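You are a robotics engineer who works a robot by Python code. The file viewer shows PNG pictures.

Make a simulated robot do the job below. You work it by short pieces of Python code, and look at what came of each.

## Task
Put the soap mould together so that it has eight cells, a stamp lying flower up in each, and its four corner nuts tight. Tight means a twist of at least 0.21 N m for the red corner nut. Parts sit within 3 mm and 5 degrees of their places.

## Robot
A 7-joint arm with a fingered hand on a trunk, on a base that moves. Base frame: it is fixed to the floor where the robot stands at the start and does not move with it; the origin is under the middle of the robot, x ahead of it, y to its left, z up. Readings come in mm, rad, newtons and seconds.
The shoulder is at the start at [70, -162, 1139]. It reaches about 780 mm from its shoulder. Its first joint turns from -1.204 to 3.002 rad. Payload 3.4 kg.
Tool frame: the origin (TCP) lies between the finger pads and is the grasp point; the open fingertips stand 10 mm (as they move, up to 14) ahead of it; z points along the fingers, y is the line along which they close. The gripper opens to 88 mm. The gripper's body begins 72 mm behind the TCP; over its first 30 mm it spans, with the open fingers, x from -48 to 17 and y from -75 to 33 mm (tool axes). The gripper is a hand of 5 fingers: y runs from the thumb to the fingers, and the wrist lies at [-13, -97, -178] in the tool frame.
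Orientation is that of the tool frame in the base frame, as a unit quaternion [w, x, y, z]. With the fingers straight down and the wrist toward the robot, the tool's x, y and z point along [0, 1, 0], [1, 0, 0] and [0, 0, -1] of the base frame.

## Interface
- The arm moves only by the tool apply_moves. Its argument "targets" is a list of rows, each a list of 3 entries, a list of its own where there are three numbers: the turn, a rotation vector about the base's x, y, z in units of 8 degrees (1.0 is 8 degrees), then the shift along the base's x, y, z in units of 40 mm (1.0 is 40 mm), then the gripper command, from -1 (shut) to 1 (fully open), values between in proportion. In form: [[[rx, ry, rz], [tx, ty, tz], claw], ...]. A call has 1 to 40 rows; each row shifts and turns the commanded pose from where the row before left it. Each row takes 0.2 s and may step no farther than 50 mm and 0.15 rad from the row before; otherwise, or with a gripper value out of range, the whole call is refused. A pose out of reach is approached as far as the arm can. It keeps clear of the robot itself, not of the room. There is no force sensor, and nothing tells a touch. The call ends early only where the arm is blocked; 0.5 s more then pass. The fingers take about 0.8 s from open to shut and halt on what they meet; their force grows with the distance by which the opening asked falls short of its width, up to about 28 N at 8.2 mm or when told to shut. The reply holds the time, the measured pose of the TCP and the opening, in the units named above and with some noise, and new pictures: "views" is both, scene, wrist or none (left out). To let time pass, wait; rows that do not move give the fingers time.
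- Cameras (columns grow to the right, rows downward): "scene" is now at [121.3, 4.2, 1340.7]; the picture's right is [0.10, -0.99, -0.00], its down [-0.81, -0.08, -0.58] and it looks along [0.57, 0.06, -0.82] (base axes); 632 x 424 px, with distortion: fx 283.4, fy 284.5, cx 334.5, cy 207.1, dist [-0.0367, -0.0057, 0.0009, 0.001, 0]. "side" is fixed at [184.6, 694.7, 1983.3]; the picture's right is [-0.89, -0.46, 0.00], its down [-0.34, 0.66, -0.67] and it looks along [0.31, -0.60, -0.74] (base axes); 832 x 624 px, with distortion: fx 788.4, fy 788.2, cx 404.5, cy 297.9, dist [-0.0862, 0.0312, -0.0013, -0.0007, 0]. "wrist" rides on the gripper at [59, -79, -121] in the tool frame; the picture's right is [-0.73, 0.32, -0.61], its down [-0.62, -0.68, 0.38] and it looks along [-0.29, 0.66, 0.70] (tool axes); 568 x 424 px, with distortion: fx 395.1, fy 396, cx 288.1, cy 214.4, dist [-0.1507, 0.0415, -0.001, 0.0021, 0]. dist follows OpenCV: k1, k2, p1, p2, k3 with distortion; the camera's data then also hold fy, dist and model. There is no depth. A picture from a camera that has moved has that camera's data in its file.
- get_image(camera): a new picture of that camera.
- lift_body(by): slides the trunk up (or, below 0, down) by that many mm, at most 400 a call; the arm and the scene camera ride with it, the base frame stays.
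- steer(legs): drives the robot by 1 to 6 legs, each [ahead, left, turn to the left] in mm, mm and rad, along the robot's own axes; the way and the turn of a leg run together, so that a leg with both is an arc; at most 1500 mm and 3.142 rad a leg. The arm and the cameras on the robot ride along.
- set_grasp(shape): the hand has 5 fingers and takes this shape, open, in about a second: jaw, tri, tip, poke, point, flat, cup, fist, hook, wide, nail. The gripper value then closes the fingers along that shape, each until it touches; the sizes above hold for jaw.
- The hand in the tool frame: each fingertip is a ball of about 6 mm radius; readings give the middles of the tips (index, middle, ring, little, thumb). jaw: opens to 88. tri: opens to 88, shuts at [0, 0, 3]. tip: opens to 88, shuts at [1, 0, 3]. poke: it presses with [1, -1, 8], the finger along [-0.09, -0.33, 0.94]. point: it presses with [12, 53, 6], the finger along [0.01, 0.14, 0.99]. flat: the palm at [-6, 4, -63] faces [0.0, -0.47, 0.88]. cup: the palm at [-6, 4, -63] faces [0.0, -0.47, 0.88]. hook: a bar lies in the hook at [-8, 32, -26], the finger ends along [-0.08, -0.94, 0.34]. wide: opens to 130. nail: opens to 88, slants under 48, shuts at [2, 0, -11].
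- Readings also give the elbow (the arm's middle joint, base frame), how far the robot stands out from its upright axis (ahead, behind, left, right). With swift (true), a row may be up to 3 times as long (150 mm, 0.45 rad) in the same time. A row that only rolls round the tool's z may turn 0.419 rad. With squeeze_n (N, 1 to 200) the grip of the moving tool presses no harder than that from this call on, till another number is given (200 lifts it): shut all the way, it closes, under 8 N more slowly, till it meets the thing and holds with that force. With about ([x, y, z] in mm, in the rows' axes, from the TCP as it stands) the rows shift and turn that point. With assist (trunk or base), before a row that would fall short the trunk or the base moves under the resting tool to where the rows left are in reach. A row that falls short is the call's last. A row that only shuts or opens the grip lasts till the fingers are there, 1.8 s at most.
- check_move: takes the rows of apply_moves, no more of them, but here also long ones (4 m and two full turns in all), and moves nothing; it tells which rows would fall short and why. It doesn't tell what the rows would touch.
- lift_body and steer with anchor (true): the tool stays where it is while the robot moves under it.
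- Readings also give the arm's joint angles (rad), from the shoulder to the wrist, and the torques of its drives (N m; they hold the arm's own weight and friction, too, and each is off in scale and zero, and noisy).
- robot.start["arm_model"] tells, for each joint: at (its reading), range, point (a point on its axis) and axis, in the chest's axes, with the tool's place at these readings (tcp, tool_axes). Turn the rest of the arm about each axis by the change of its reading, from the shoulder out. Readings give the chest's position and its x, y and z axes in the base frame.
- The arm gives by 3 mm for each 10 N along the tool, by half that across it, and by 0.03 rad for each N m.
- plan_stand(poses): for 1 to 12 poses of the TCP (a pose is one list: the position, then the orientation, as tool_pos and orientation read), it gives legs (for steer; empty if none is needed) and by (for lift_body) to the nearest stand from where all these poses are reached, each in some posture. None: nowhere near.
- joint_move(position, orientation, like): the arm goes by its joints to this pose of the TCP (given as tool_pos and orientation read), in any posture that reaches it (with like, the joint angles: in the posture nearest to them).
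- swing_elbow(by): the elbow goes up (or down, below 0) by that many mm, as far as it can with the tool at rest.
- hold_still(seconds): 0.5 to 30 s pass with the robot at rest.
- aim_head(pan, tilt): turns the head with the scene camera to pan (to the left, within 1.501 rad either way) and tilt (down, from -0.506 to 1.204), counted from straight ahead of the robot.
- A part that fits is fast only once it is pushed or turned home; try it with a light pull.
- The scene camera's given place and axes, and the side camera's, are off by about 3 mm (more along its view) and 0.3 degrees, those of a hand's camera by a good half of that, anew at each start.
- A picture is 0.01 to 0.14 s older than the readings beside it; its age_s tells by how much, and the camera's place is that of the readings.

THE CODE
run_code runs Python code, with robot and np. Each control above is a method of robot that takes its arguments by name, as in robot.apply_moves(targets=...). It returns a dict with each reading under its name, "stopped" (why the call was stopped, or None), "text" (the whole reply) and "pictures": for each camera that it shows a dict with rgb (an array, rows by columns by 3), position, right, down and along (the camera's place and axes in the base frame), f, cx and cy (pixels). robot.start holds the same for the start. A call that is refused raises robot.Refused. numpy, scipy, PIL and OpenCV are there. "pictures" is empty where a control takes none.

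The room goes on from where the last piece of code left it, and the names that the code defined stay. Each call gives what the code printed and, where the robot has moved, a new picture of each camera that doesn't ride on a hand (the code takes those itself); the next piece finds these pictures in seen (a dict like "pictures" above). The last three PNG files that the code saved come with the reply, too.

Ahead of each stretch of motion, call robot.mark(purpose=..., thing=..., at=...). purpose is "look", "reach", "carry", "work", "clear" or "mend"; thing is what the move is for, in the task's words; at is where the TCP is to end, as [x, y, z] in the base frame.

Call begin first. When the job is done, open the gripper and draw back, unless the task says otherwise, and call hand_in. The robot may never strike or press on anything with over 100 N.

Request:
begin()

```text
The code runs in /workdir/runs/start0.
time: 0.0
tool_pos: [331.8, -435.4, 1096.0]
orientation: [-0.001, 0.707, 0.707, 0.001]
finger_gap: 87.8
shape: jaw
fingertips: [[5.1, 49.0, 2.6], [-8.5, 49.9, 3.5], [-22.1, 49.9, -0.1], [-36.0, 48.1, -16.5], [0.0, -50.8, 1.0]]
joint angles: [0.904, 2.094, -0.717, 2.012, 1.911, -1.012, 0.086]
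joint torques: [0.98, 4.77, 4.15, -1.88, -0.01, 0.4, 0.01]
elbow: [-23.5, -441.6, 1240.0]
trunk travel left (down, up): [-625.0, 315.0]
robot x, y, heading: [5.5, 0.0, 0.002]
stands out: [395.0, 261.0, 261.0, 519.0]
chest position: [-0.9, -3.7, 1139.2]
chest axes: [[1.0, 0.0, 0.0004], [0.0, 1.0, 0.0024], [-0.0004, -0.0024, 1.0]]
head pan, tilt: [0.103, 0.956]
at 0 s; pictures: scene, side
```

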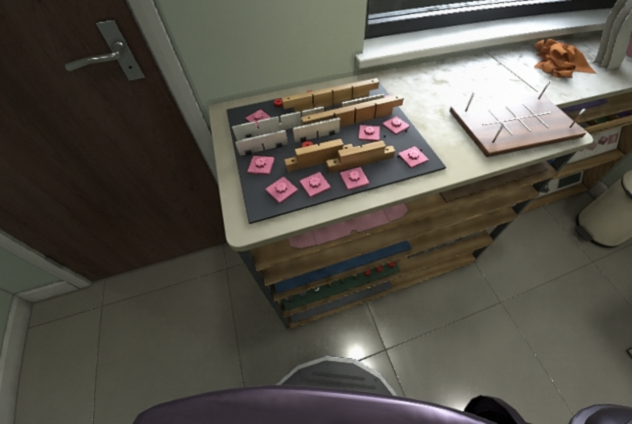

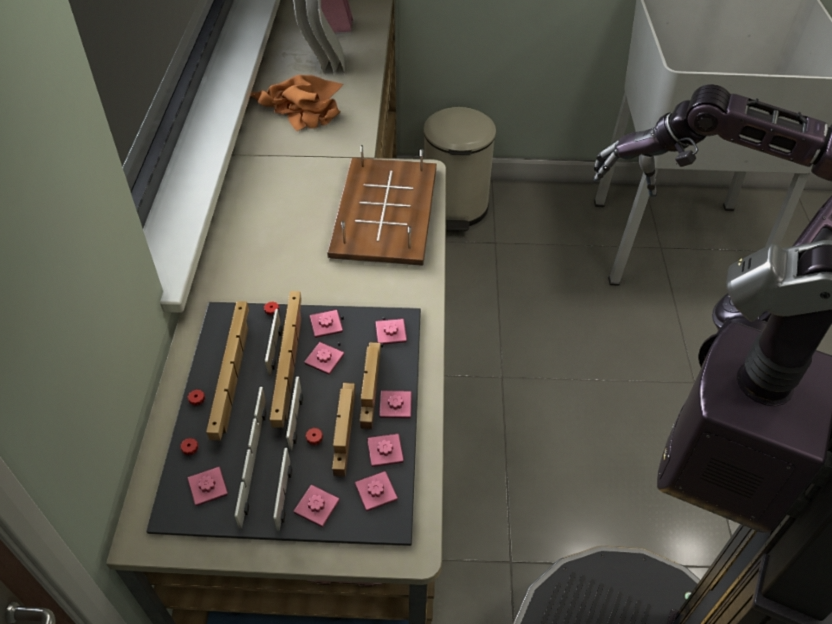

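```python
import numpy as np, cv2, json
from PIL import Image
print(robot.start.keys())
for k,v in robot.start.items():
    if k not in ('pictures','text'): print(k, v)
for c,p in robot.start['pictures'].items():
    print(c, {k:(v if k!='rgb' else v.shape) for k,v in p.items()})
def crop(p, box, s, name):
    im = Image.fromarray(p['rgb']).crop(box)
    im = im.resize((int(im.width*s), int(im.height*s)), Image.BICUBIC)
    im.save(name)
P0 = robot.start['pictures']
crop(P0['side'], (140,280,440,560), 4, 'a.png')
crop(P0['side'], (310,130,460,280), 7, 'b.png')
crop(P0['scene'], (210,60,610,240), 4, 'c.png')
```

```text
dict_keys(['stopped', 'text', 'time', 'tool_pos', 'orientation', 'finger_gap', 'shape', 'fingertips', 'joint angles', 'joint torques', 'elbow', 'trunk travel left (down, up)', 'robot x, y, heading', 'stands out', 'chest position', 'chest axes', 'head pan, tilt', 'pictures', 'arm_model'])
stopped None
time 0.0
tool_pos [331.8, -435.4, 1096.0]
orientation [-0.001, 0.707, 0.707, 0.001]
finger_gap 87.8
shape jaw
fingertips [[5.1, 49.0, 2.6], [-8.5, 49.9, 3.5], [-22.1, 49.9, -0.1], [-36.0, 48.1, -16.5], [0.0, -50.8, 1.0]]
joint angles [0.904, 2.094, -0.717, 2.012, 1.911, -1.012, 0.086]
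joint torques [0.98, 4.77, 4.15, -1.88, -0.01, 0.4, 0.01]
elbow [-23.5, -441.6, 1240.0]
trunk travel left (down, up) [-625.0, 315.0]
robot x, y, heading [5.5, 0.0, 0.002]
stands out [395.0, 261.0, 261.0, 519.0]
chest position [-0.9, -3.7, 1139.2]
chest axes [[1.0, 0.0, 0.0004], [0.0, 1.0, 0.0024], [-0.0004, -0.0024, 1.0]]
head pan, tilt [0.103, 0.956]
arm_model {'at': [0.90408, 2.0944, -0.71698, 2.01236, 1.91114, -1.01247, 0.08604], 'range': [[-1.15192, 2.96706], [-0.40143, 2.56563], [-2.56563, 2.56563], [0.03491, 2.51327], [-2.86234, 2.86234], [-1.41372, 1.41372], [-3.00197, 3.00197]], 'point': [[70.5, -92.3, 0.2], [70.5, -158.9, 0.4], [34.1, -239.1, 29.2], [-24.8, -435.6, 103.4], [59.2, -455.8, 121.5], [235.6, -442.8, 136.5], [268.7, -442.9, 92.6]], 'axis': [[0.0, -1.0, 0.0024], [-0.6188, -0.0019, -0.7856], [-0.3928, -0.8653, 0.3114], [-0.1062, 0.3791, 0.9192], [0.9937, 0.0732, 0.0846], [0.0687, -0.9961, 0.0556], [0.6014, -0.0031, -0.7989]], 'slides': [False, False, False, False, False, False, False], 'tcp': [332.4, -430.9, -41.4], 'tool_axes': [[0.0, 1.0, -0.0039], [1.0, 0.0, -0.0005], [-0.0005, -0.0039, -1.0]]}
scene {'position': array([ 121.3,    4.2, 1340.7]), 'right': array([ 0.1025, -0.9947, -0.0024]), 'down': array([-0.8126, -0.0824, -0.5769]), 'along': array([ 0.5737,  0.0611, -0.8168]), 'f': 283.4, 'cx': 334.5, 'cy': 207.1, 'fy': 284.5, 'dist': array([-0.0367, -0.0057,  0.0009,  0.001 ,  0.    ]), 'model': 'radial', 'age_s': 0.132, 'rgb': (424, 632, 3)}
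wrist {'position': array([ 252.7, -377.6, 1217.7]), 'right': array([ 0.3236, -0.7259,  0.607 ]), 'down': array([-0.6805, -0.6242, -0.3837]), 'along': array([ 0.6575, -0.2889, -0.6959]), 'f': 395.1, 'cx': 288.1, 'cy': 214.4, 'fy': 396.0, 'dist': array([-0.1507,  0.0415, -0.001 ,  0.0021,  0.    ]), 'model': 'radial', 'age_s': 0.116, 'rgb': (424, 568, 3)}
side {'position': array([ 184.6,  694.7, 1983.3]), 'right': array([-0.8878, -0.4603,  0.    ]), 'down': array([-0.3407,  0.6572, -0.6724]), 'along': array([ 0.3095, -0.5969, -0.7402]), 'f': 788.4, 'cx': 404.5, 'cy': 297.9, 'fy': 788.2, 'dist': array([-0.0862,  0.0312, -0.0013, -0.0007,  0.    ]), 'model': 'radial', 'age_s': 0.122, 'rgb': (624, 832, 3)}
at 0 s; pictures: a.png, b.png, c.png
```

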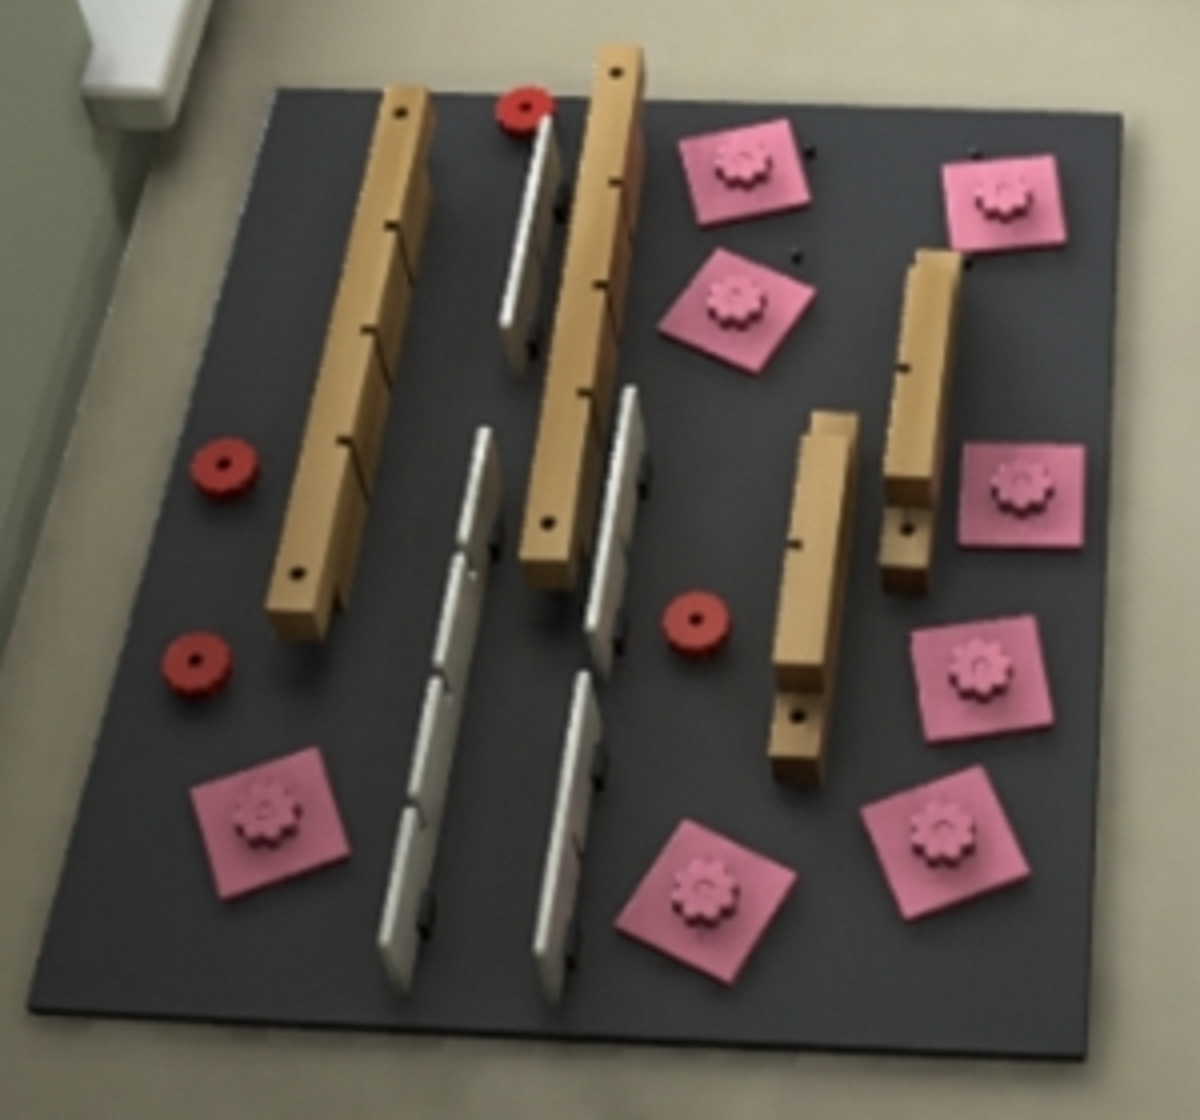

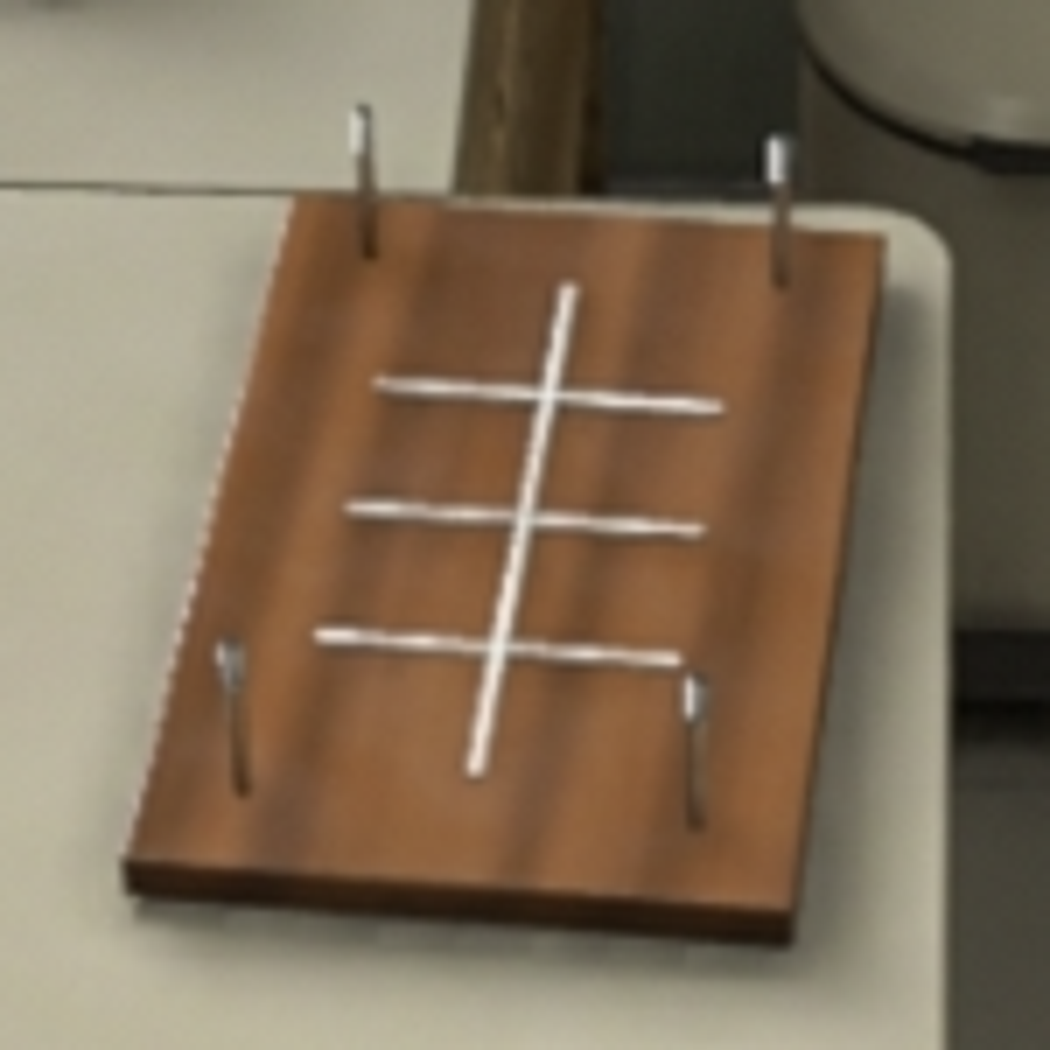

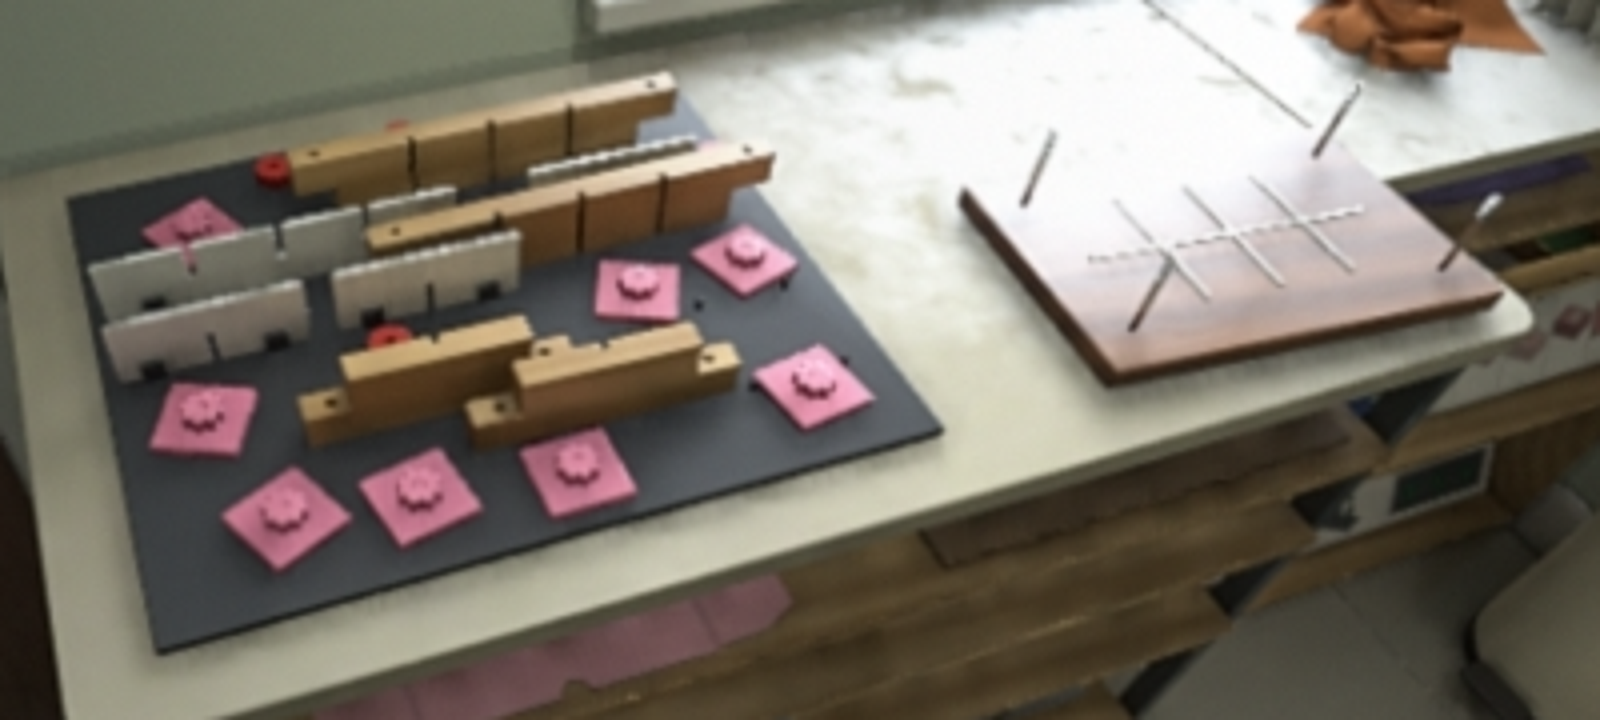

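```python
from scipy.spatial.transform import Rotation as Rot
np.set_printoptions(precision=2, suppress=True, linewidth=160)
def camK(p): return np.array([[p['f'],0,p['cx']],[0,p.get('fy',p['f']),p['cy']],[0,0,1.]])
def camR(p):
    R=np.array([p['right'],p['down'],p['along']],float)
    u,s,vt=np.linalg.svd(R); return u@vt
def proj(p,X):
    X=np.atleast_2d(np.array(X,float)); Y=(X-np.array(p['position']))@camR(p).T
    x=Y[:,0]/Y[:,2]; y=Y[:,1]/Y[:,2]; k1,k2,p1,p2,k3=p['dist']; r2=x*x+y*y
    d=1+k1*r2+k2*r2*r2+k3*r2**3
    xd=x*d+2*p1*x*y+p2*(r2+2*x*x); yd=y*d+p1*(r2+2*y*y)+2*p2*x*y
    return np.c_[p['f']*xd+p['cx'], p['fy']*yd+p['cy']]
def ray(p,uv):
    uv=np.atleast_2d(np.array(uv,float))
    n=cv2.undistortPointsIter(uv.reshape(-1,1,2),camK(p),np.array(p['dist'],float),None,None,(3,50,1e-9)).reshape(-1,2)
    d=np.c_[n,np.ones(len(n))]@camR(p); return d/np.linalg.norm(d,axis=1)[:,None]
def onz(p,uv,z):
    d=ray(p,uv); o=np.array(p['position'],float); return o+d*((z-o[2])/d[:,2])[:,None]
def tri(obs):
    A=np.zeros((3,3)); b=np.zeros(3)
    for p,uv in obs:
        d=ray(p,uv)[0]; M=np.eye(3)-np.outer(d,d); A+=M; b+=M@np.array(p['position'])
    X=np.linalg.solve(A,b)
    return X,[ (proj(p,X)[0]-np.array(uv)).round(1) for p,uv in obs]
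def un(xy,off,s): return (np.array(xy,float)+.5)/s-.5+np.array(off)
A=lambda x,y:(P0['side'],un((x,y),(140,280),4)); B=lambda x,y:(P0['side'],un((x,y),(310,130),7)); C=lambda x,y:(P0['scene'],un((x,y),(210,60),4))
for n,o in dict(mat_fl=[A(28,1008),C(68,200)],mat_nl=[A(1085,1053),C(158,650)],mat_nr=[A(1122,115),C(942,430)],
  b_fl=[B(125,860),C(965,190)],b_nl=[B(795,912),C(1110,372)],b_nr=[B(886,238),C(1502,292)],
  s_fl=[B(243,795),C(1025,205)],s_nl=[B(695,827),C(1133,329)],s_nr=[B(781,287),C(1443,269)],s_fr=[B(370,257),C(1316,155)],
  t_fl=[B(228,645),C(1054,132)],t_nl=[B(695,678),C(1172,260)],t_nr=[B(779,138),C(1497,197)],t_fr=[B(360,107),C(1360,83)],
  L1a=[A(297,573),C(314,154)],L1b=[A(400,112),C(652,85)],L2a=[A(548,523),C(395,231)],L2b=[A(616,72),C(747,150)],
  S1a=[A(797,716),C(332,403)],S2a=[A(907,529),C(502,407)],nut=[A(195,660),C(272,167)],st=[A(705,886),C(203,407)],st2=[A(1004,192),C(815,376)]).items():
    print(n,*tri(o))
```

```text
mat_fl [796.76 395.18 831.68] [array([0.1, 0.4]), array([ 0.1, -0.2])]
mat_nl [420.39 218.17 834.18] [array([0.1, 0.1]), array([ 0. , -0.1])]
mat_nr [ 622.28 -215.46  837.7 ] [array([0.1, 1.4]), array([ 0.9, -0.8])]
b_fl [ 858.53 -259.92  844.11] [array([-0.1,  1.3]), array([ 0.8, -0.6])]
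b_nl [ 669.53 -321.63  852.72] [array([-0.2,  2. ]), array([ 1.5, -1. ])]
b_nr [ 784.76 -617.38  850.02] [array([-0.7,  1.7]), array([ 1.8, -0.7])]
s_fl [ 840.64 -298.34  846.86] [array([-0.1,  0.9]), array([ 0.6, -0.4])]
s_nl [ 714.37 -345.95  848.55] [array([-0.1,  1. ]), array([ 0.8, -0.5])]
s_nr [ 805.53 -583.49  847.9 ] [array([-0.4,  1.1]), array([ 1.1, -0.5])]
s_fr [ 931.73 -534.86  848.34] [array([-0.4,  1.1]), array([ 1. , -0.5])]
t_fl [ 842.11 -298.19  904.87] [array([-0.2,  1.4]), array([ 1. , -0.7])]
t_nl [ 715.85 -347.42  903.9 ] [array([-0.4,  1.9]), array([ 1.5, -1. ])]
t_nr [ 808.03 -584.29  905.94] [array([-0.6,  1.3]), array([ 1.4, -0.6])]
t_fr [ 933.64 -535.77  907.08] [array([-0.5,  1.3]), array([ 1.2, -0.6])]
L1a [795.56 202.38 882.17] [array([0.2, 0.7]), array([ 0.3, -0.4])]
L1b [906.44 -27.48 881.45] [array([0. , 1.1]), array([ 0.5, -0.5])]
L2a [716.43 133.27 883.08] [array([0.2, 0.7]), array([ 0.3, -0.4])]
L2b [829.24 -94.34 883.15] [array([0. , 1.1]), array([ 0.6, -0.6])]
S1a [585.95 152.38 857.89] [array([0.3, 0.7]), array([ 0.3, -0.4])]
S2a [590.91  51.91 859.  ] [array([0.1, 0.4]), array([ 0.2, -0.2])]
nut [825.15 243.62 849.85] [array([0.3, 1. ]), array([ 0.4, -0.5])]
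st [582.11 231.86 850.15] [array([0.2, 0.4]), array([ 0.2, -0.2])]
st2 [ 644.41 -136.13  852.45] [array([0.1, 1.1]), array([ 0.6, -0.6])]
at 0 s; pictures: none, as the robot has not moved
```

```python
side0=P0['side']
print('table edge',onz(side0,[(445,170),(441,565),(108,565),(170,330)],830))
rough=dict(
 L1=onz(side0,[A(297,573)[1],A(400,112)[1]],882), L2=onz(side0,[A(548,523)[1],A(616,72)[1]],882),
 S1=onz(side0,[A(798,664)[1],A(826,434)[1]],882), S2=onz(side0,[A(908,477)[1],A(940,252)[1]],882),
 D=onz(side0,[A(385,945)[1],A(485,430)[1]],880), C1=onz(side0,[A(541,952)[1],A(583,675)[1]],880),
 C2=onz(side0,[A(592,630)[1],A(630,388)[1]],880), C3=onz(side0,[A(506,325)[1],A(546,120)[1]],880),
 nuts=onz(side0,[A(195,660)[1],A(223,464)[1],A(696,620)[1],A(525,106)[1]],847),
 st=onz(side0,[A(*q)[1] for q in [(265,808),(705,886),(944,828),(981,664),(1022,483),(1004,192),(735,295),(743,160)]],850))
for k,v in rough.items(): print(k,v.round(0).tolist(), np.linalg.norm(v[1]-v[0]).round(1), np.degrees(np.arctan2(*(v[1]-v[0])[[1,0]])).round(1))
AM=robot.start['arm_model']
q_at=np.array(AM['at']); qlo,qhi=np.array(AM['range']).T; JP=np.array(AM['point']); JA=np.array(AM['axis']); JA/=np.linalg.norm(JA,axis=1)[:,None]
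T_at=np.array(AM['tcp']); R_at=np.array(AM['tool_axes']).T
def rod(a,t):
    K=np.array([[0,-a[2],a[1]],[a[2],0,-a[0]],[-a[1],a[0],0]]); return np.eye(3)+np.sin(t)*K+(1-np.cos(t))*K@K
def fk(q):
    R=np.eye(3); t=np.zeros(3); pts=[];axs=[]
    for i in range(7):
        pts.append(R@JP[i]+t); axs.append(R@JA[i])
        Ri=rod(JA[i],q[i]-q_at[i]); t=t+R@(JP[i]-Ri@JP[i]); R=R@Ri
    return R@T_at+t, R@R_at, np.array(pts), np.array(axs)
def ik(p,R,q0,it=80,m=0.03):
    q=np.array(q0,float)
    for k in range(it):
        x,Rx,pts,axs=fk(q)
        e=np.r_[(p-x)/300, Rot.from_matrix(R@Rx.T).as_rotvec()]
        if np.linalg.norm(e)<1e-3: return q,True
        J=np.r_[np.cross(axs,x-pts).T/300, axs.T]
        free=np.ones(7)
        for _ in range(3):
            Jf=J*free; dq=Jf.T@np.linalg.solve(Jf@Jf.T+1e-3*np.eye(6),e)
            bad=((q>=qhi-m-1e-6)&(dq>0))|((q<=qlo+m+1e-6)&(dq<0))
            if not bad.any(): break
            free[bad]=0
        dq*=min(1,0.4/np.abs(dq).max()); q=np.clip(q+dq,qlo+m,qhi-m)
    return q,False
R_down=np.array([[0,1,0],[1,0,0],[0,0,-1.]]).T
def Rz(deg): return rod(np.array([0,0,1.]),np.radians(deg))
def Ryaw(deg): return Rz(deg)@R_down
def quat(R):
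    q=Rot.from_matrix(R).as_quat(); return [float(q[3]),float(q[0]),float(q[1]),float(q[2])]
def q2R(q): return Rot.from_quat([q[1],q[2],q[3],q[0]]).as_matrix()
print(fk(q_at)[2]); print(np.linalg.norm(np.diff(JP,axis=0),axis=1))
r=robot.get_image(camera='wrist'); Image.fromarray(r['pictures']['wrist']['rgb']).resize((1136,848),Image.BICUBIC).save('a.png')
print(r.keys())
crop(P0['side'], (570,60,832,260), 4, 'b.png')
```

```text
table edge [[ 768.03 -635.08  830.  ]
 [ 364.13  227.45  830.  ]
 [ 815.45  466.7   830.  ]
 [1027.81   45.89  830.  ]]
L1 [[797.0, 201.0, 882.0], [908.0, -29.0, 882.0]] 255.9 -64.3
L2 [[718.0, 132.0, 882.0], [831.0, -97.0, 882.0]] 255.6 -63.7
S1 [[590.0, 142.0, 882.0], [638.0, 38.0, 882.0]] 114.4 -65.5
S2 [[596.0, 41.0, 882.0], [643.0, -72.0, 882.0]] 123.0 -67.5
D [[667.0, 322.0, 880.0], [770.0, 103.0, 880.0]] 241.8 -64.9
C1 [[613.0, 296.0, 880.0], [665.0, 186.0, 880.0]] 122.3 -64.5
C2 [[674.0, 166.0, 880.0], [726.0, 55.0, 880.0]] 123.1 -64.8
C3 [[794.0, 51.0, 880.0], [845.0, -58.0, 880.0]] 120.9 -64.8
nuts [[828.0, 241.0, 847.0], [879.0, 155.0, 847.0], [652.0, 126.0, 847.0], [879.0, -84.0, 847.0]] 100.5 -59.4
st [[759.0, 285.0, 850.0], [583.0, 231.0, 850.0], [511.0, 165.0, 850.0], [534.0, 91.0, 850.0], [562.0, 2.0, 850.0], [647.0, -140.0, 850.0], [727.0, -29.0, 850.0], [766.0, -101.0, 850.0]] 183.7 -163.0
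[[  70.5  -92.3    0.2]
 [  70.5 -158.9    0.4]
 [  34.1 -239.1   29.2]
 [ -24.8 -435.6  103.4]
 [  59.2 -455.8  121.5]
 [ 235.6 -442.8  136.5]
 [ 268.7 -442.9   92.6]]
[ 66.6   92.66 218.14  88.27 177.51  54.98]
dict_keys(['stopped', 'text', 'taken', 'pictures'])
at 0 s; pictures: a.png, b.png
```

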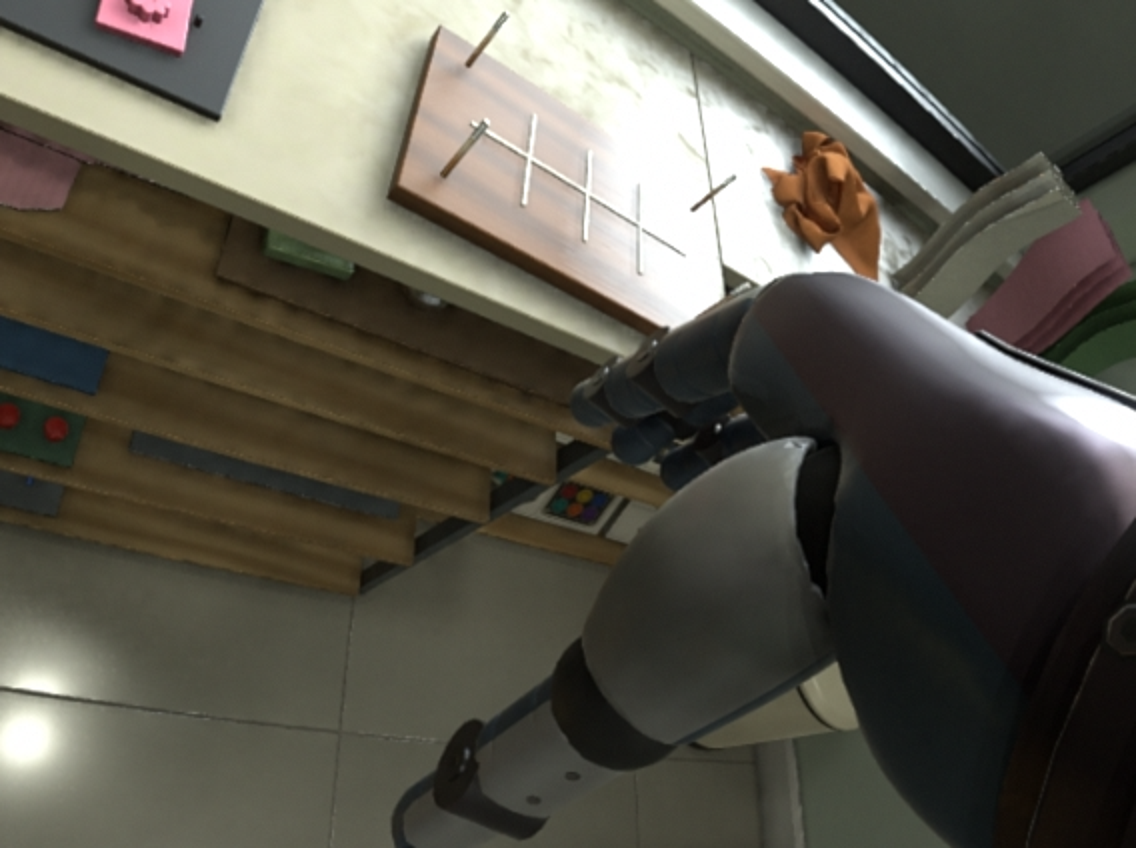

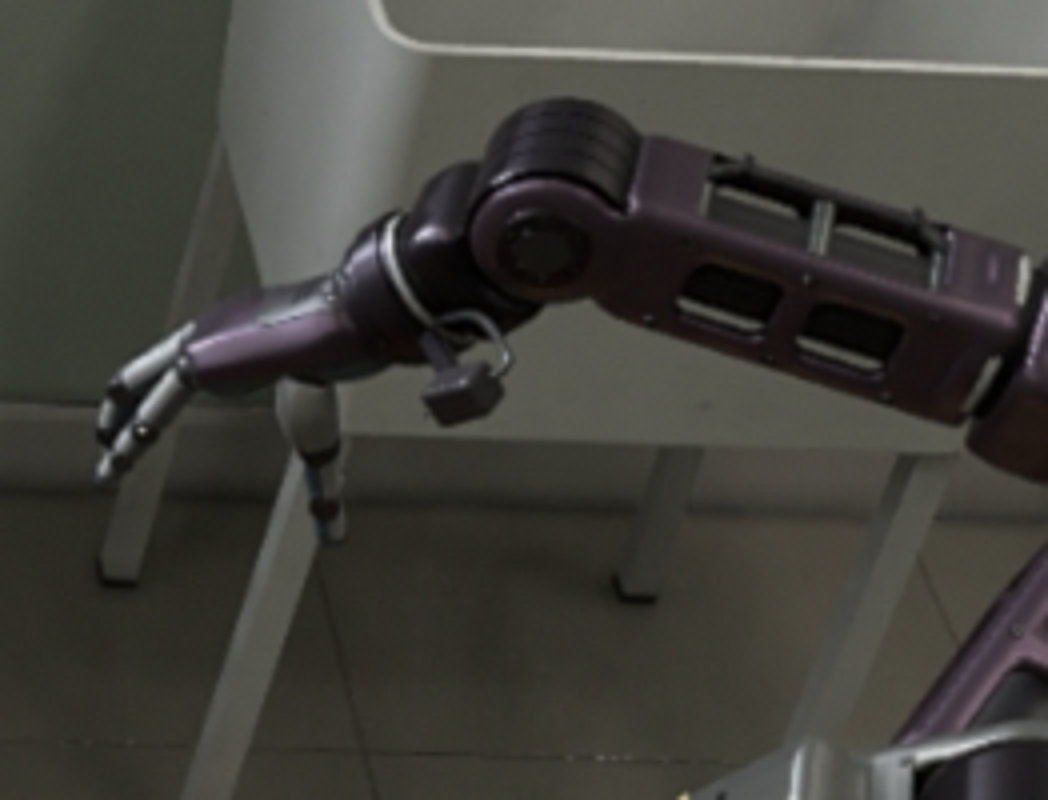

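```python
import time
TH=25.1
RT=Rz(TH)
def W(u,v,z=0): return RT@np.array([u,v,z],float)
def UV(X): return np.array(X,float)@RT
rng=np.random.default_rng(0)
seeds=[q_at]+[np.array(s) for s in [[1.2,1.2,-0.9,1.2,1.5,-0.8,0],[1.2,1.5,-1.5,1.2,0,0.8,2.5],[1.2,1.5,-1.5,1.2,0,0.8,-2.5],[0.6,0.8,0,1.2,1.5,-0.8,1.5],[0.6,0.8,0,1.2,1.5,-0.8,-1.5],[0.8,1.0,-0.8,1.5,-1.5,0.8,0]]]
def reach(stand,u,v,z,yaw,m=0.12,sd=None):
    bu,bv,phi,dz=stand
    p=Rz(-phi)@np.array([u-bu,v-bv,z-1139-dz]); R=Ryaw(yaw-phi)
    for s in (sd or seeds[:2]):
        q,ok=ik(p,R,s,m=m,it=50)
        if ok: return q
    return None
tests=dict(L1=(808,-284,870,0),L2=(709,-313,870,0),S1=(594,-179,870,0),S2=(555,-277,870,0),D=(741,-112,870,0),C1=(681,-53,870,0),C3=(741,-351,870,0),
 n1=(852,-133,842,30),n2=(862,-232,842,20),st1=(808,-64,845,35),st3=(533,-67,845,30),st6=(526,-401,845,0),
 pL1=(626,-752,885,-4),pL1h=(626,-752,960,-4),pSl=(567,-620,885,-94),pSr=(550,-875,885,86),pD=(559,-748,885,-4),pC1=(563,-690,885,-94),pC3=(555,-805,885,-94),pL2=(491,-743,885,176),pst=(585,-840,860,-49))
for phi in (0,25,45,65):
  for sv in (-380,-460):
    for dz in (0,120):
      sh=Rz(phi)@np.array([70,-160,0]); st=(140,sv-sh[1],phi,dz)
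      print(phi,sv,dz,'fail:',[k for k,t in tests.items() if reach(st,*t) is None])
```

```text
0 -380 0 fail: ['n1', 'n2', 'st1', 'st6', 'pSr', 'pL2']
0 -380 120 fail: ['n1', 'n2', 'st1', 'pSr', 'pL2']
0 -460 0 fail: ['D', 'C1', 'n1', 'n2', 'st1', 'st6', 'pSl', 'pSr', 'pL2']
0 -460 120 fail: ['D', 'C1', 'n1', 'n2', 'st1', 'pSl', 'pSr', 'pC1', 'pL2']
25 -380 0 fail: ['S2', 'st6', 'pSr', 'pL2']
25 -380 120 fail: ['S2', 'n1', 'st1', 'pSr', 'pL2']
25 -460 0 fail: ['S2', 'n1', 'st1', 'st6', 'pSl', 'pSr', 'pL2']
25 -460 120 fail: ['S2', 'n1', 'n2', 'st1', 'pSl', 'pSr', 'pL2']
45 -380 0 fail: ['S1', 'S2', 'st6', 'pL1h', 'pSr', 'pL2']
45 -380 120 fail: ['S1', 'S2', 'pSr', 'pL2']
45 -460 0 fail: ['S2', 'st6', 'pSl', 'pSr', 'pL2']
45 -460 120 fail: ['S2', 'n1', 'st1', 'pSl', 'pSr', 'pC1', 'pL2']
65 -380 0 fail: ['S2', 'st6', 'pL1', 'pSr', 'pD', 'pL2', 'pst']
65 -380 120 fail: ['S1', 'S2', 'st6', 'pL1', 'pL1h', 'pSr', 'pD', 'pC3', 'pL2', 'pst']
65 -460 0 fail: ['S2', 'st6', 'pSl', 'pSr', 'pD', 'pL2']
code3:36: RuntimeWarning: divide by zero encountered in scalar divide
  dq*=min(1,0.4/np.abs(dq).max()); q=np.clip(q+dq,qlo+m,qhi-m)
65 -460 120 fail: ['S2', 'n1', 'st1', 'st6', 'pL1', 'pSl', 'pSr', 'pD', 'pC1', 'pL2', 'pst']
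at 0 s; pictures: none, as the robot has not moved
```

```python
def ik(p,R,q0,it=80,m=0.03):
    q=np.array(q0,float)
    for k in range(it):
        x,Rx,pts,axs=fk(q)
        e=np.r_[(p-x)/300, Rot.from_matrix(R@Rx.T).as_rotvec()]
        if np.linalg.norm(e)<1e-3: return q,True
        J=np.r_[np.cross(axs,x-pts).T/300, axs.T]
        free=np.ones(7)
        for _ in range(3):
            Jf=J*free; dq=Jf.T@np.linalg.solve(Jf@Jf.T+1e-3*np.eye(6),e)
            bad=((q>=qhi-m-1e-6)&(dq>0))|((q<=qlo+m+1e-6)&(dq<0))
            if not bad.any(): break
            free[bad]=0
        mx=np.abs(dq).max()
        if mx<1e-5: break
        dq*=min(1,0.4/mx); q=np.clip(q+dq,qlo+m,qhi-m)
    return q,False
def yawrange(p,y0,m=0.08):
    q0=None
    for s in seeds:
        q,ok=ik(p,Ryaw(y0),s,m=m,it=60)
        if ok: q0=q;break
    if q0 is None: return None
    out=[]
    for sg in (-1,1):
        q=q0.copy(); y=y0
        while abs(y-y0)<250:
            qn,ok=ik(p,Ryaw(y+sg*10),q,m=m,it=30)
            if not ok: break
            q=qn; y+=sg*10
        out.append(y)
    return out
t0=time.time()
for dz in (0,100,200,300):
    print('dz',dz)
    for al in (-60,-30,0,30):
        print('  al',al,[ (d,yawrange(np.array([70+d*np.cos(np.radians(al)),-160+d*np.sin(np.radians(al)),900-1139-dz]),al)) for d in (200,280,360,440,520,600)])
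print(time.time()-t0)
```

```text
dz 0
  al -60 [(200, None), (280, None), (360, [-200, 190]), (440, [-190, 60]), (520, [-150, 30]), (600, [-130, -10])]
  al -30 [(200, None), (280, None), (360, [-110, 110]), (440, [-60, 90]), (520, [-90, 60]), (600, [-100, 30])]
  al 0 [(200, None), (280, None), (360, [-60, 150]), (440, [-70, 120]), (520, [-70, 90]), (600, [-70, 60])]
  al 30 [(200, None), (280, None), (360, [-60, 200]), (440, [-60, 150]), (520, [-40, 120]), (600, [-20, 90])]
dz 100
  al -60 [(200, None), (280, None), (360, [-120, 190]), (440, [-140, 70]), (520, [-140, 0]), (600, [-120, -20])]
  al -30 [(200, None), (280, None), (360, [-50, 140]), (440, [-100, 100]), (520, [-110, 60]), (600, [-90, 10])]
  al 0 [(200, None), (280, None), (360, [-30, 180]), (440, [-90, 130]), (520, [-80, 90]), (600, [-60, 40])]
  al 30 [(200, None), (280, None), (360, [-30, 240]), (440, [-60, 160]), (520, [-40, 120]), (600, [-20, 70])]
dz 200
  al -60 [(200, [-90, 60]), (280, [-70, 20]), (360, [-120, -10]), (440, [-180, -20]), (520, [-140, 10]), (600, [-80, -50])]
  al -30 [(200, [-70, 220]), (280, [-40, 220]), (360, [-90, 220]), (440, [-140, 90]), (520, [-110, 40]), (600, [-50, -20])]
  al 0 [(200, [-60, 250]), (280, [-50, 250]), (360, [-60, 200]), (440, [-110, 120]), (520, [-80, 70]), (600, [-20, 10])]
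  al 30 [(200, [-50, 260]), (280, [-30, 270]), (360, [-20, 220]), (440, [-20, 150]), (520, [-20, 100]), (600, [10, 40])]
dz 300
  al -60 [(200, [-110, 60]), (280, [-100, 10]), (360, [-150, -10]), (440, [-150, 10]), (520, [-100, -40]), (600, None)]
  al -30 [(200, [-100, 70]), (280, [-70, 40]), (360, [-120, 100]), (440, [-120, 40]), (520, [-70, -10]), (600, None)]
  al 0 [(200, [-80, 250]), (280, [-80, 250]), (360, [-90, 130]), (440, [-90, 70]), (520, [-40, 20]), (600, None)]
  al 30 [(200, [-70, 250]), (280, [-50, 260]), (360, [-50, 160]), (440, [-40, 100]), (520, [-10, 50]), (600, None)]
13.542439937591553
at 0 s; pictures: none, as the robot has not moved
```

```python
import pickle, os
SN={}
def snap(cam,n=8,name=None):
    ps=[robot.get_image(camera=cam)['pictures'][cam] for i in range(n)]
    p=dict(ps[0]); p['img']=np.mean([q['rgb'].astype(np.float32) for q in ps],0); p['rgb']=np.clip(p['img']+.5,0,255).astype(np.uint8)
    for k in ('position','right','down','along'): p[k]=np.mean([q[k] for q in ps],0)
    p['sd']=(np.std([q['position'] for q in ps],0),np.std([q['along'] for q in ps],0)*1000, float(np.std([q['rgb'].astype(np.float32) for q in ps],0).mean()))
    p['cam']=cam
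    if name: SN[name]=p
    return p
t0=time.time()
for c in ('side','scene','wrist'):
    p=snap(c,12,c+'0'); print(c,p['position'],p['along']*100,p['sd'],time.time()-t0)
print('bin',UV(onz(side0,[(450,232),(490,205),(470,222)],0)),'sink legs',UV(onz(side0,[(613,283),(600,205),(730,208)],0)))
crop(SN['side0'], (280,300,430,420), 8, 'a.png')
crop(SN['side0'], (270,380,430,540), 7, 'b.png')
crop(SN['wrist0'], (180,0,400,180), 5, 'c.png')
```

```text
side [ 184.6  694.7 1983.3] [ 30.95 -59.69 -74.02] (array([0., 0., 0.]), array([0., 0., 0.]), 0.7163428664207458) 15.453601598739624
scene [ 121.3    4.2 1340.7] [ 57.37   6.11 -81.68] (array([0., 0., 0.]), array([0., 0., 0.]), 0.7168038487434387) 26.41569948196411
wrist [ 252.7 -377.6 1217.7] [ 65.75 -28.89 -69.59] (array([0., 0., 0.]), array([0., 0., 0.]), 4.158307075500488) 34.961220502853394
bin [[  380.18 -1583.45     0.  ]
 [  227.68 -1740.72     0.  ]
 [  305.64 -1641.18     0.  ]] sink legs [[ -187.93 -1348.11     0.  ]
 [ -195.24 -1759.81     0.  ]
 [ -701.64 -1766.91     0.  ]]
at 0 s; pictures: a.png, b.png, c.png
```

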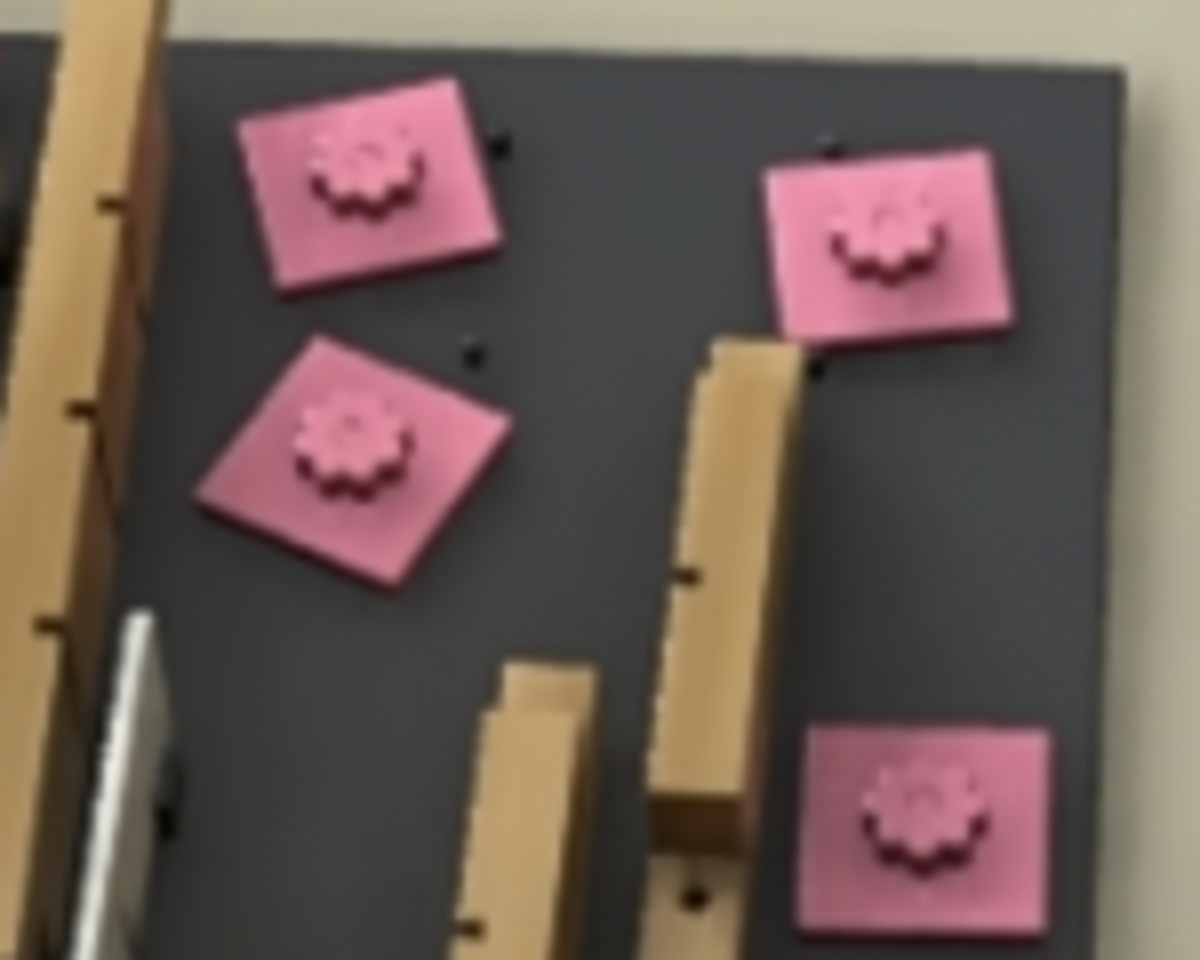

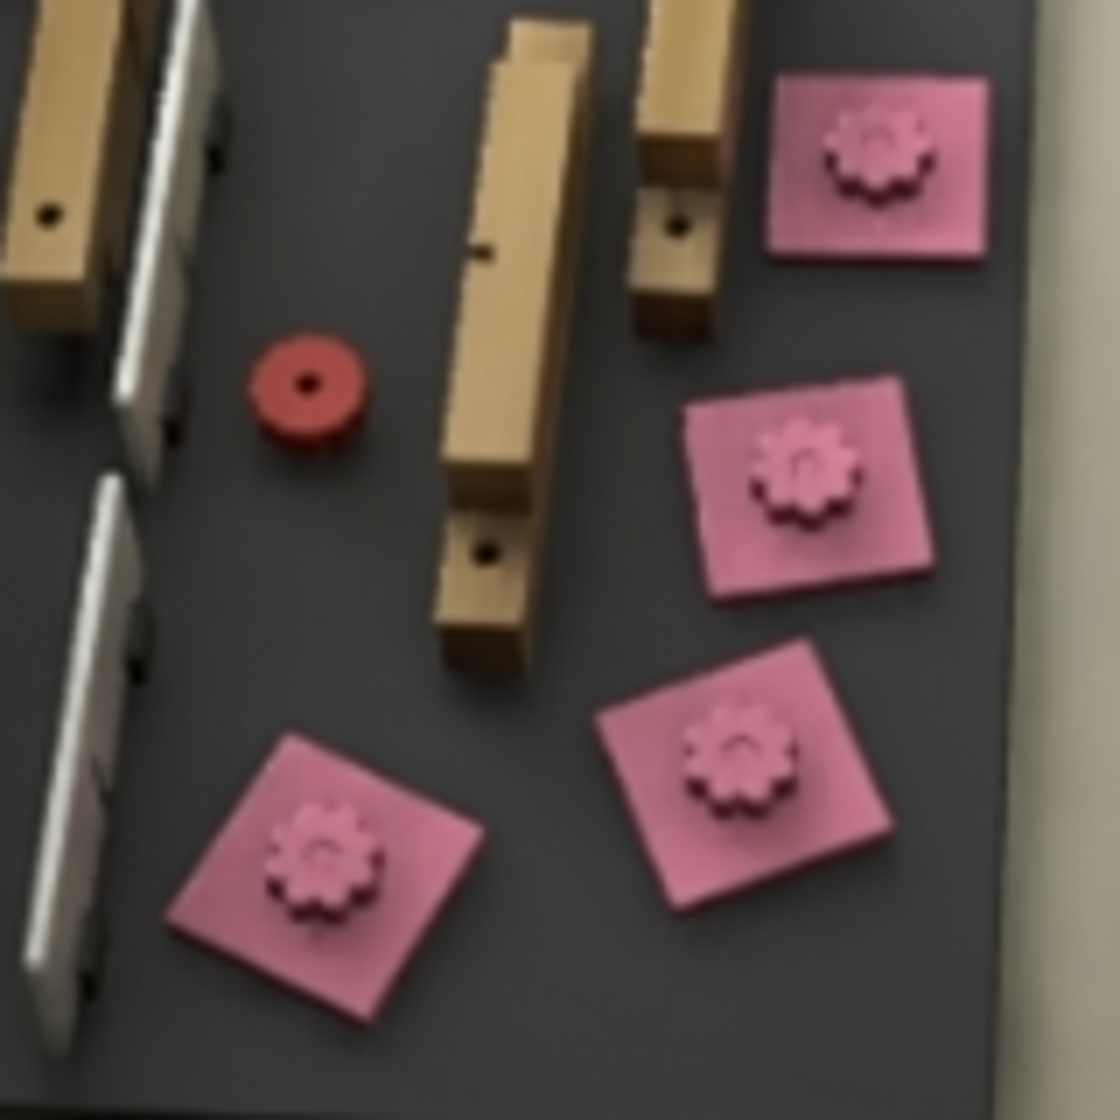

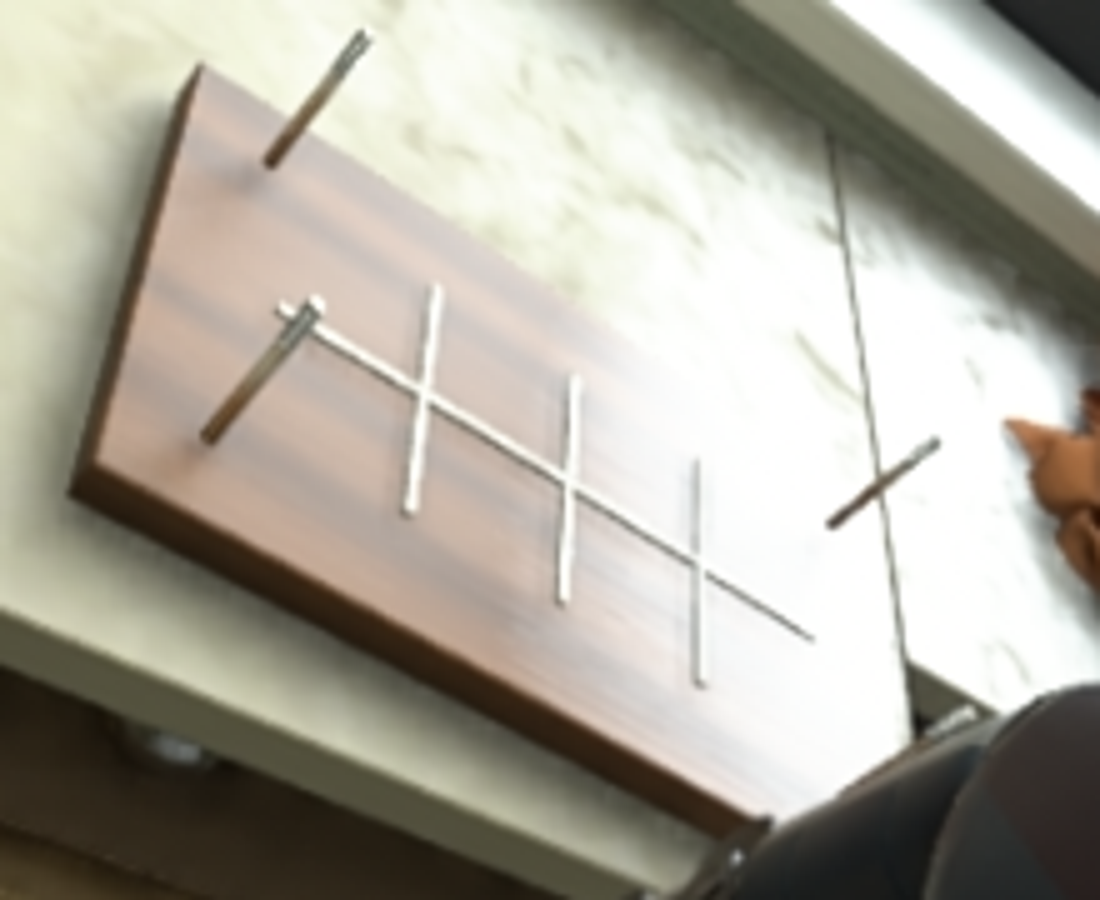

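```python
S=SN['side0']
def sq(pts,off,s,z=838):
    X=onz(S,[un(q,off,s) for q in pts],z); U=np.array([UV(x) for x in X])[:,:2]
    e=np.roll(U,-1,0)-U
    return U.mean(0).round(1), np.linalg.norm(e,axis=1).round(1), (np.degrees(np.arctan2(e[:,1],e[:,0]))%90).round(1)
for pts in ([(236,122),(455,76),(502,238),(280,290)],[(318,335),(514,418),(394,586),(194,493)],[(762,170),(988,148),(1014,321),(786,343)],[(808,727),(1051,729),(1046,931),(797,929)]): print(sq(pts,(280,300),8))
for pts in ([(683,407),(900,375),(935,565),(713,597)],[(595,714),(806,637),(893,824),(677,908)],[(288,733),(486,828),(368,1020),(165,915)]): print(sq(pts,(270,380),7))
Wp=lambda x,y:(SN['wrist0'],un((x,y),(180,0),5))
o=dict(l0=[B(476,774),Wp(277,307),C(1089,260)],l1=[B(571,285),Wp(814,638),C(1363,209)],
 c1f=[B(316,635),Wp(438,285),C(1116,200)],c1n=[B(681,660),Wp(409,514),C(1208,299)],
 c2f=[B(346,507),Wp(575,375),C(1186,187)],c2n=[B(703,529),Wp(563,603),C(1283,284)],
 c3f=[B(374,382),Wp(698,457),C(1253,177)],c3n=[B(724,407),Wp(702,685),C(1353,269)],
 sfl=[B(243,795),Wp(270,165),C(1025,205)],snl=[B(695,827),Wp(208,440),C(1133,329)],sfr=[B(370,257),Wp(831,526),C(1316,155)],
 tfl=[B(228,645),Wp(365,34),C(1054,132)],tnl=[B(695,678),Wp(317,302),C(1172,260)],tfr=[B(360,107),Wp(936,440),C(1360,83)],
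 bnl=[B(795,912),Wp(95,462),C(1110,372)],bfl=[B(125,860),Wp(200,62),C(965,190)])
X={}
for n,ob in o.items():
    X[n],e=tri(ob); print(n,UV(X[n]),e)
for a,b in [('l0','l1'),('c1f','c1n'),('c2f','c2n'),('c1f','c2f'),('c2f','c3f'),('c1n','c3n'),('sfl','snl'),('sfl','sfr'),('bnl','bfl')]: print(a,b,np.linalg.norm(X[a]-X[b]))
```

```text
(array([ 651.8, -420.1]), array([54. , 53.1, 53.9, 54.4]), array([18.2, 17.7, 19.6, 17.9]))
(array([ 646. , -336.6]), array([53.2, 54.4, 54.4, 53. ]), array([64.7, 65.3, 63.2, 64. ]))
(array([ 526.9, -405.3]), array([54.5, 53.9, 53.6, 53.6]), array([9.6, 8.9, 9.4, 9.7]))
(array([ 509.9, -239.1]), array([53.9, 53.5, 53.9, 53.6]), array([1.7, 0.9, 1.8, 0.9]))
(array([ 522.7, -145.6]), array([53.3, 53.7, 53.1, 53.2]), array([12.2, 11.5, 11.7, 11.7]))
(array([533.4, -68.9]), array([52.8, 52.9, 53.2, 53.6]), array([25.1, 25.4, 25.8, 24.9]))
(array([626.4, -38.5]), array([53.1, 53.5, 54.2, 52.5]), array([65.2, 65.8, 64.2, 64.6]))
l0 [ 568.83 -641.59  841.14] [array([-1.2,  1.8]), array([ 0.2, -2.2]), array([2.3, 0.6])]
l1 [ 552.69 -874.33  840.92] [array([-1.2,  1.8]), array([ 1.1, -2.2]), array([2.1, 1. ])]
c1f [ 621.2  -702.57  840.82] [array([-0.9,  1.5]), array([ 0.2, -1.4]), array([1.6, 0.3])]
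c1n [ 509.29 -694.13  841.12] [array([-1.1,  1.9]), array([ 0.6, -2.1]), array([2.2, 0.7])]
c2f [ 617.05 -762.95  840.56] [array([-1. ,  1.4]), array([ 0.5, -1.7]), array([1.6, 0.6])]
c2n [ 504.8  -754.69  841.34] [array([-1.1,  1.8]), array([ 0.8, -2.1]), array([2.2, 0.8])]
c3f [ 612.65 -822.53  840.28] [array([-0.9,  2. ]), array([ 1.1, -1.6]), array([1.7, 0.4])]
c3n [ 500.6  -814.27  841.45] [array([-1.3,  1.7]), array([ 0.9, -2.4]), array([2.3, 1.1])]
sfl [ 637.73 -635.36  838.48] [array([-0.9,  0.9]), array([ 0.1, -1.9]), array([1.4, 0.8])]
snl [ 501.92 -625.35  838.99] [array([-0.8,  1.3]), array([ 0.9, -2.4]), array([1.5, 1.1])]
sfr [ 619.82 -891.97  838.86] [array([-1.1,  1. ]), array([ 0.4, -1.8]), array([1.6, 0.9])]
tfl [ 638.78 -634.81  897.6 ] [array([-1. ,  1.5]), array([ 0.5, -2. ]), array([1.7, 0.6])]
tnl [ 502.31 -624.66  898.02] [array([-1. ,  1.8]), array([ 0.2, -1.5]), array([2.1, 0.1])]
tfr [ 621.11 -893.12  897.22] [array([-1.2,  1.7]), array([ 1.6, -2.3]), array([1.6, 1.3])]
bnl [ 473.11 -590.1   838.47] [array([-1.7,  1.7]), array([-0.6, -2.7]), array([3.1, 0.9])]
bfl [ 669.61 -605.58  838.02] [array([-0.8,  1.3]), array([ 0.1, -1.4]), array([1.4, 0.3])]
l0 l1 233.3013710194324
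c1f c1n 112.23740406701113
c2f c2n 112.55698786449804
c1f c2f 60.52362836100817
c2f c3f 59.74168011387708
c1n c3n 120.45421846457506
sfl snl 136.1777220065038
sfl sfr 257.2345045586624
bnl bfl 197.11357543424168
at 0 s; pictures: none, as the robot has not moved
```

```python
LAST=[robot.start]
def show(r):
    LAST[0]=r
    R=RT.T@q2R(r['orientation'])@R_down.T
    e=Rot.from_matrix(R).as_euler('xyz',degrees=True)
    b=r['robot x, y, heading']
    print('t',r['time'],'stop',r['stopped'],'tcp(uv)',UV(r['tool_pos']),'rpy',e,'gap',r['finger_gap'],'base',UV([b[0],b[1],0])[:2],round(np.degrees(b[2])-TH,2),'chest z',r['chest position'][2])
    print('   q',r['joint angles'],'tq',r['joint torques'],'elbow',UV(r['elbow']))
    return r
def leg_to(u,v,phi):
    b=LAST[0]['robot x, y, heading']; d=(W(u,v)-np.array([b[0],b[1],0])); th=np.radians(TH+phi)-b[2]
    a=Rz(-np.degrees(b[2]+th/2))@d/np.sinc(th/2/np.pi)
    return [float(a[0]),float(a[1]),float(th)]
def drive(u,v,phi,**k): return show(robot.steer(legs=[leg_to(u,v,phi)],**k))
def L(x): return [round(float(a),1) for a in x]
robot.mark(purpose='reach',thing='stamp',at=L(W(808,-64,900)))
r=drive(135,-10,20)
print(r['text'])
r=show(robot.set_grasp(shape='tri')); print(r['fingertips'])
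```

```text
t 2.6 stop None tcp(uv) [ 589.33 -294.95 1096.7 ] rpy [ 0.11  0.04 20.85] gap 87.8 base [124.88  -7.81] 20.79 chest z 1137.5
   q [0.906, 2.094, -0.717, 2.012, 1.913, -1.012, 0.086] tq [1.39, 4.9, 3.87, -1.79, -0.03, 0.43, 0.02] elbow [ 260.39 -425.98 1242.6 ]
time: 2.6
tool_pos: [658.8, -17.1, 1096.7]
orientation: [-0.001, 0.375, 0.927, 0.0]
finger_gap: 87.8
shape: jaw
fingertips: [[5.1, 49.0, 2.6], [-8.5, 49.9, 3.5], [-22.1, 49.9, -0.1], [-36.0, 48.1, -16.5], [0.0, -50.8, 1.0]]
joint angles: [0.906, 2.094, -0.717, 2.012, 1.913, -1.012, 0.086]
joint torques: [1.39, 4.9, 3.87, -1.79, -0.03, 0.43, 0.02]
elbow: [416.5, -275.3, 1242.6]
trunk travel left (down, up): [-625.0, 315.0]
robot x, y, heading: [116.4, 45.9, 0.801]
stands out: [395.0, 261.0, 261.0, 519.0]
chest position: [117.9, 45.8, 1137.5]
chest axes: [[0.6963, 0.7178, 0.0008], [-0.7178, 0.6963, 0.0023], [0.0011, -0.0022, 1.0]]
head pan, tilt: [0.103, 0.956]
t 3.5 stop None tcp(uv) [ 589.56 -294.94 1096.5 ] rpy [ 0.11  0.04 20.85] gap 86.3 base [124.88  -7.81] 20.79 chest z 1137.4
   q [0.906, 2.094, -0.717, 2.012, 1.913, -1.012, 0.086] tq [0.89, 4.62, 4.27, -1.97, -0.04, 0.39, 0.03] elbow [ 260.39 -425.98 1242.6 ]
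[[6.9, 49.0, 2.5], [-6.9, 49.5, 3.2], [-21.2, -5.6, -44.0], [-30.7, -7.1, -46.4], [0.0, -50.8, 1.0]]
at 4 s; pictures: scene, side
```

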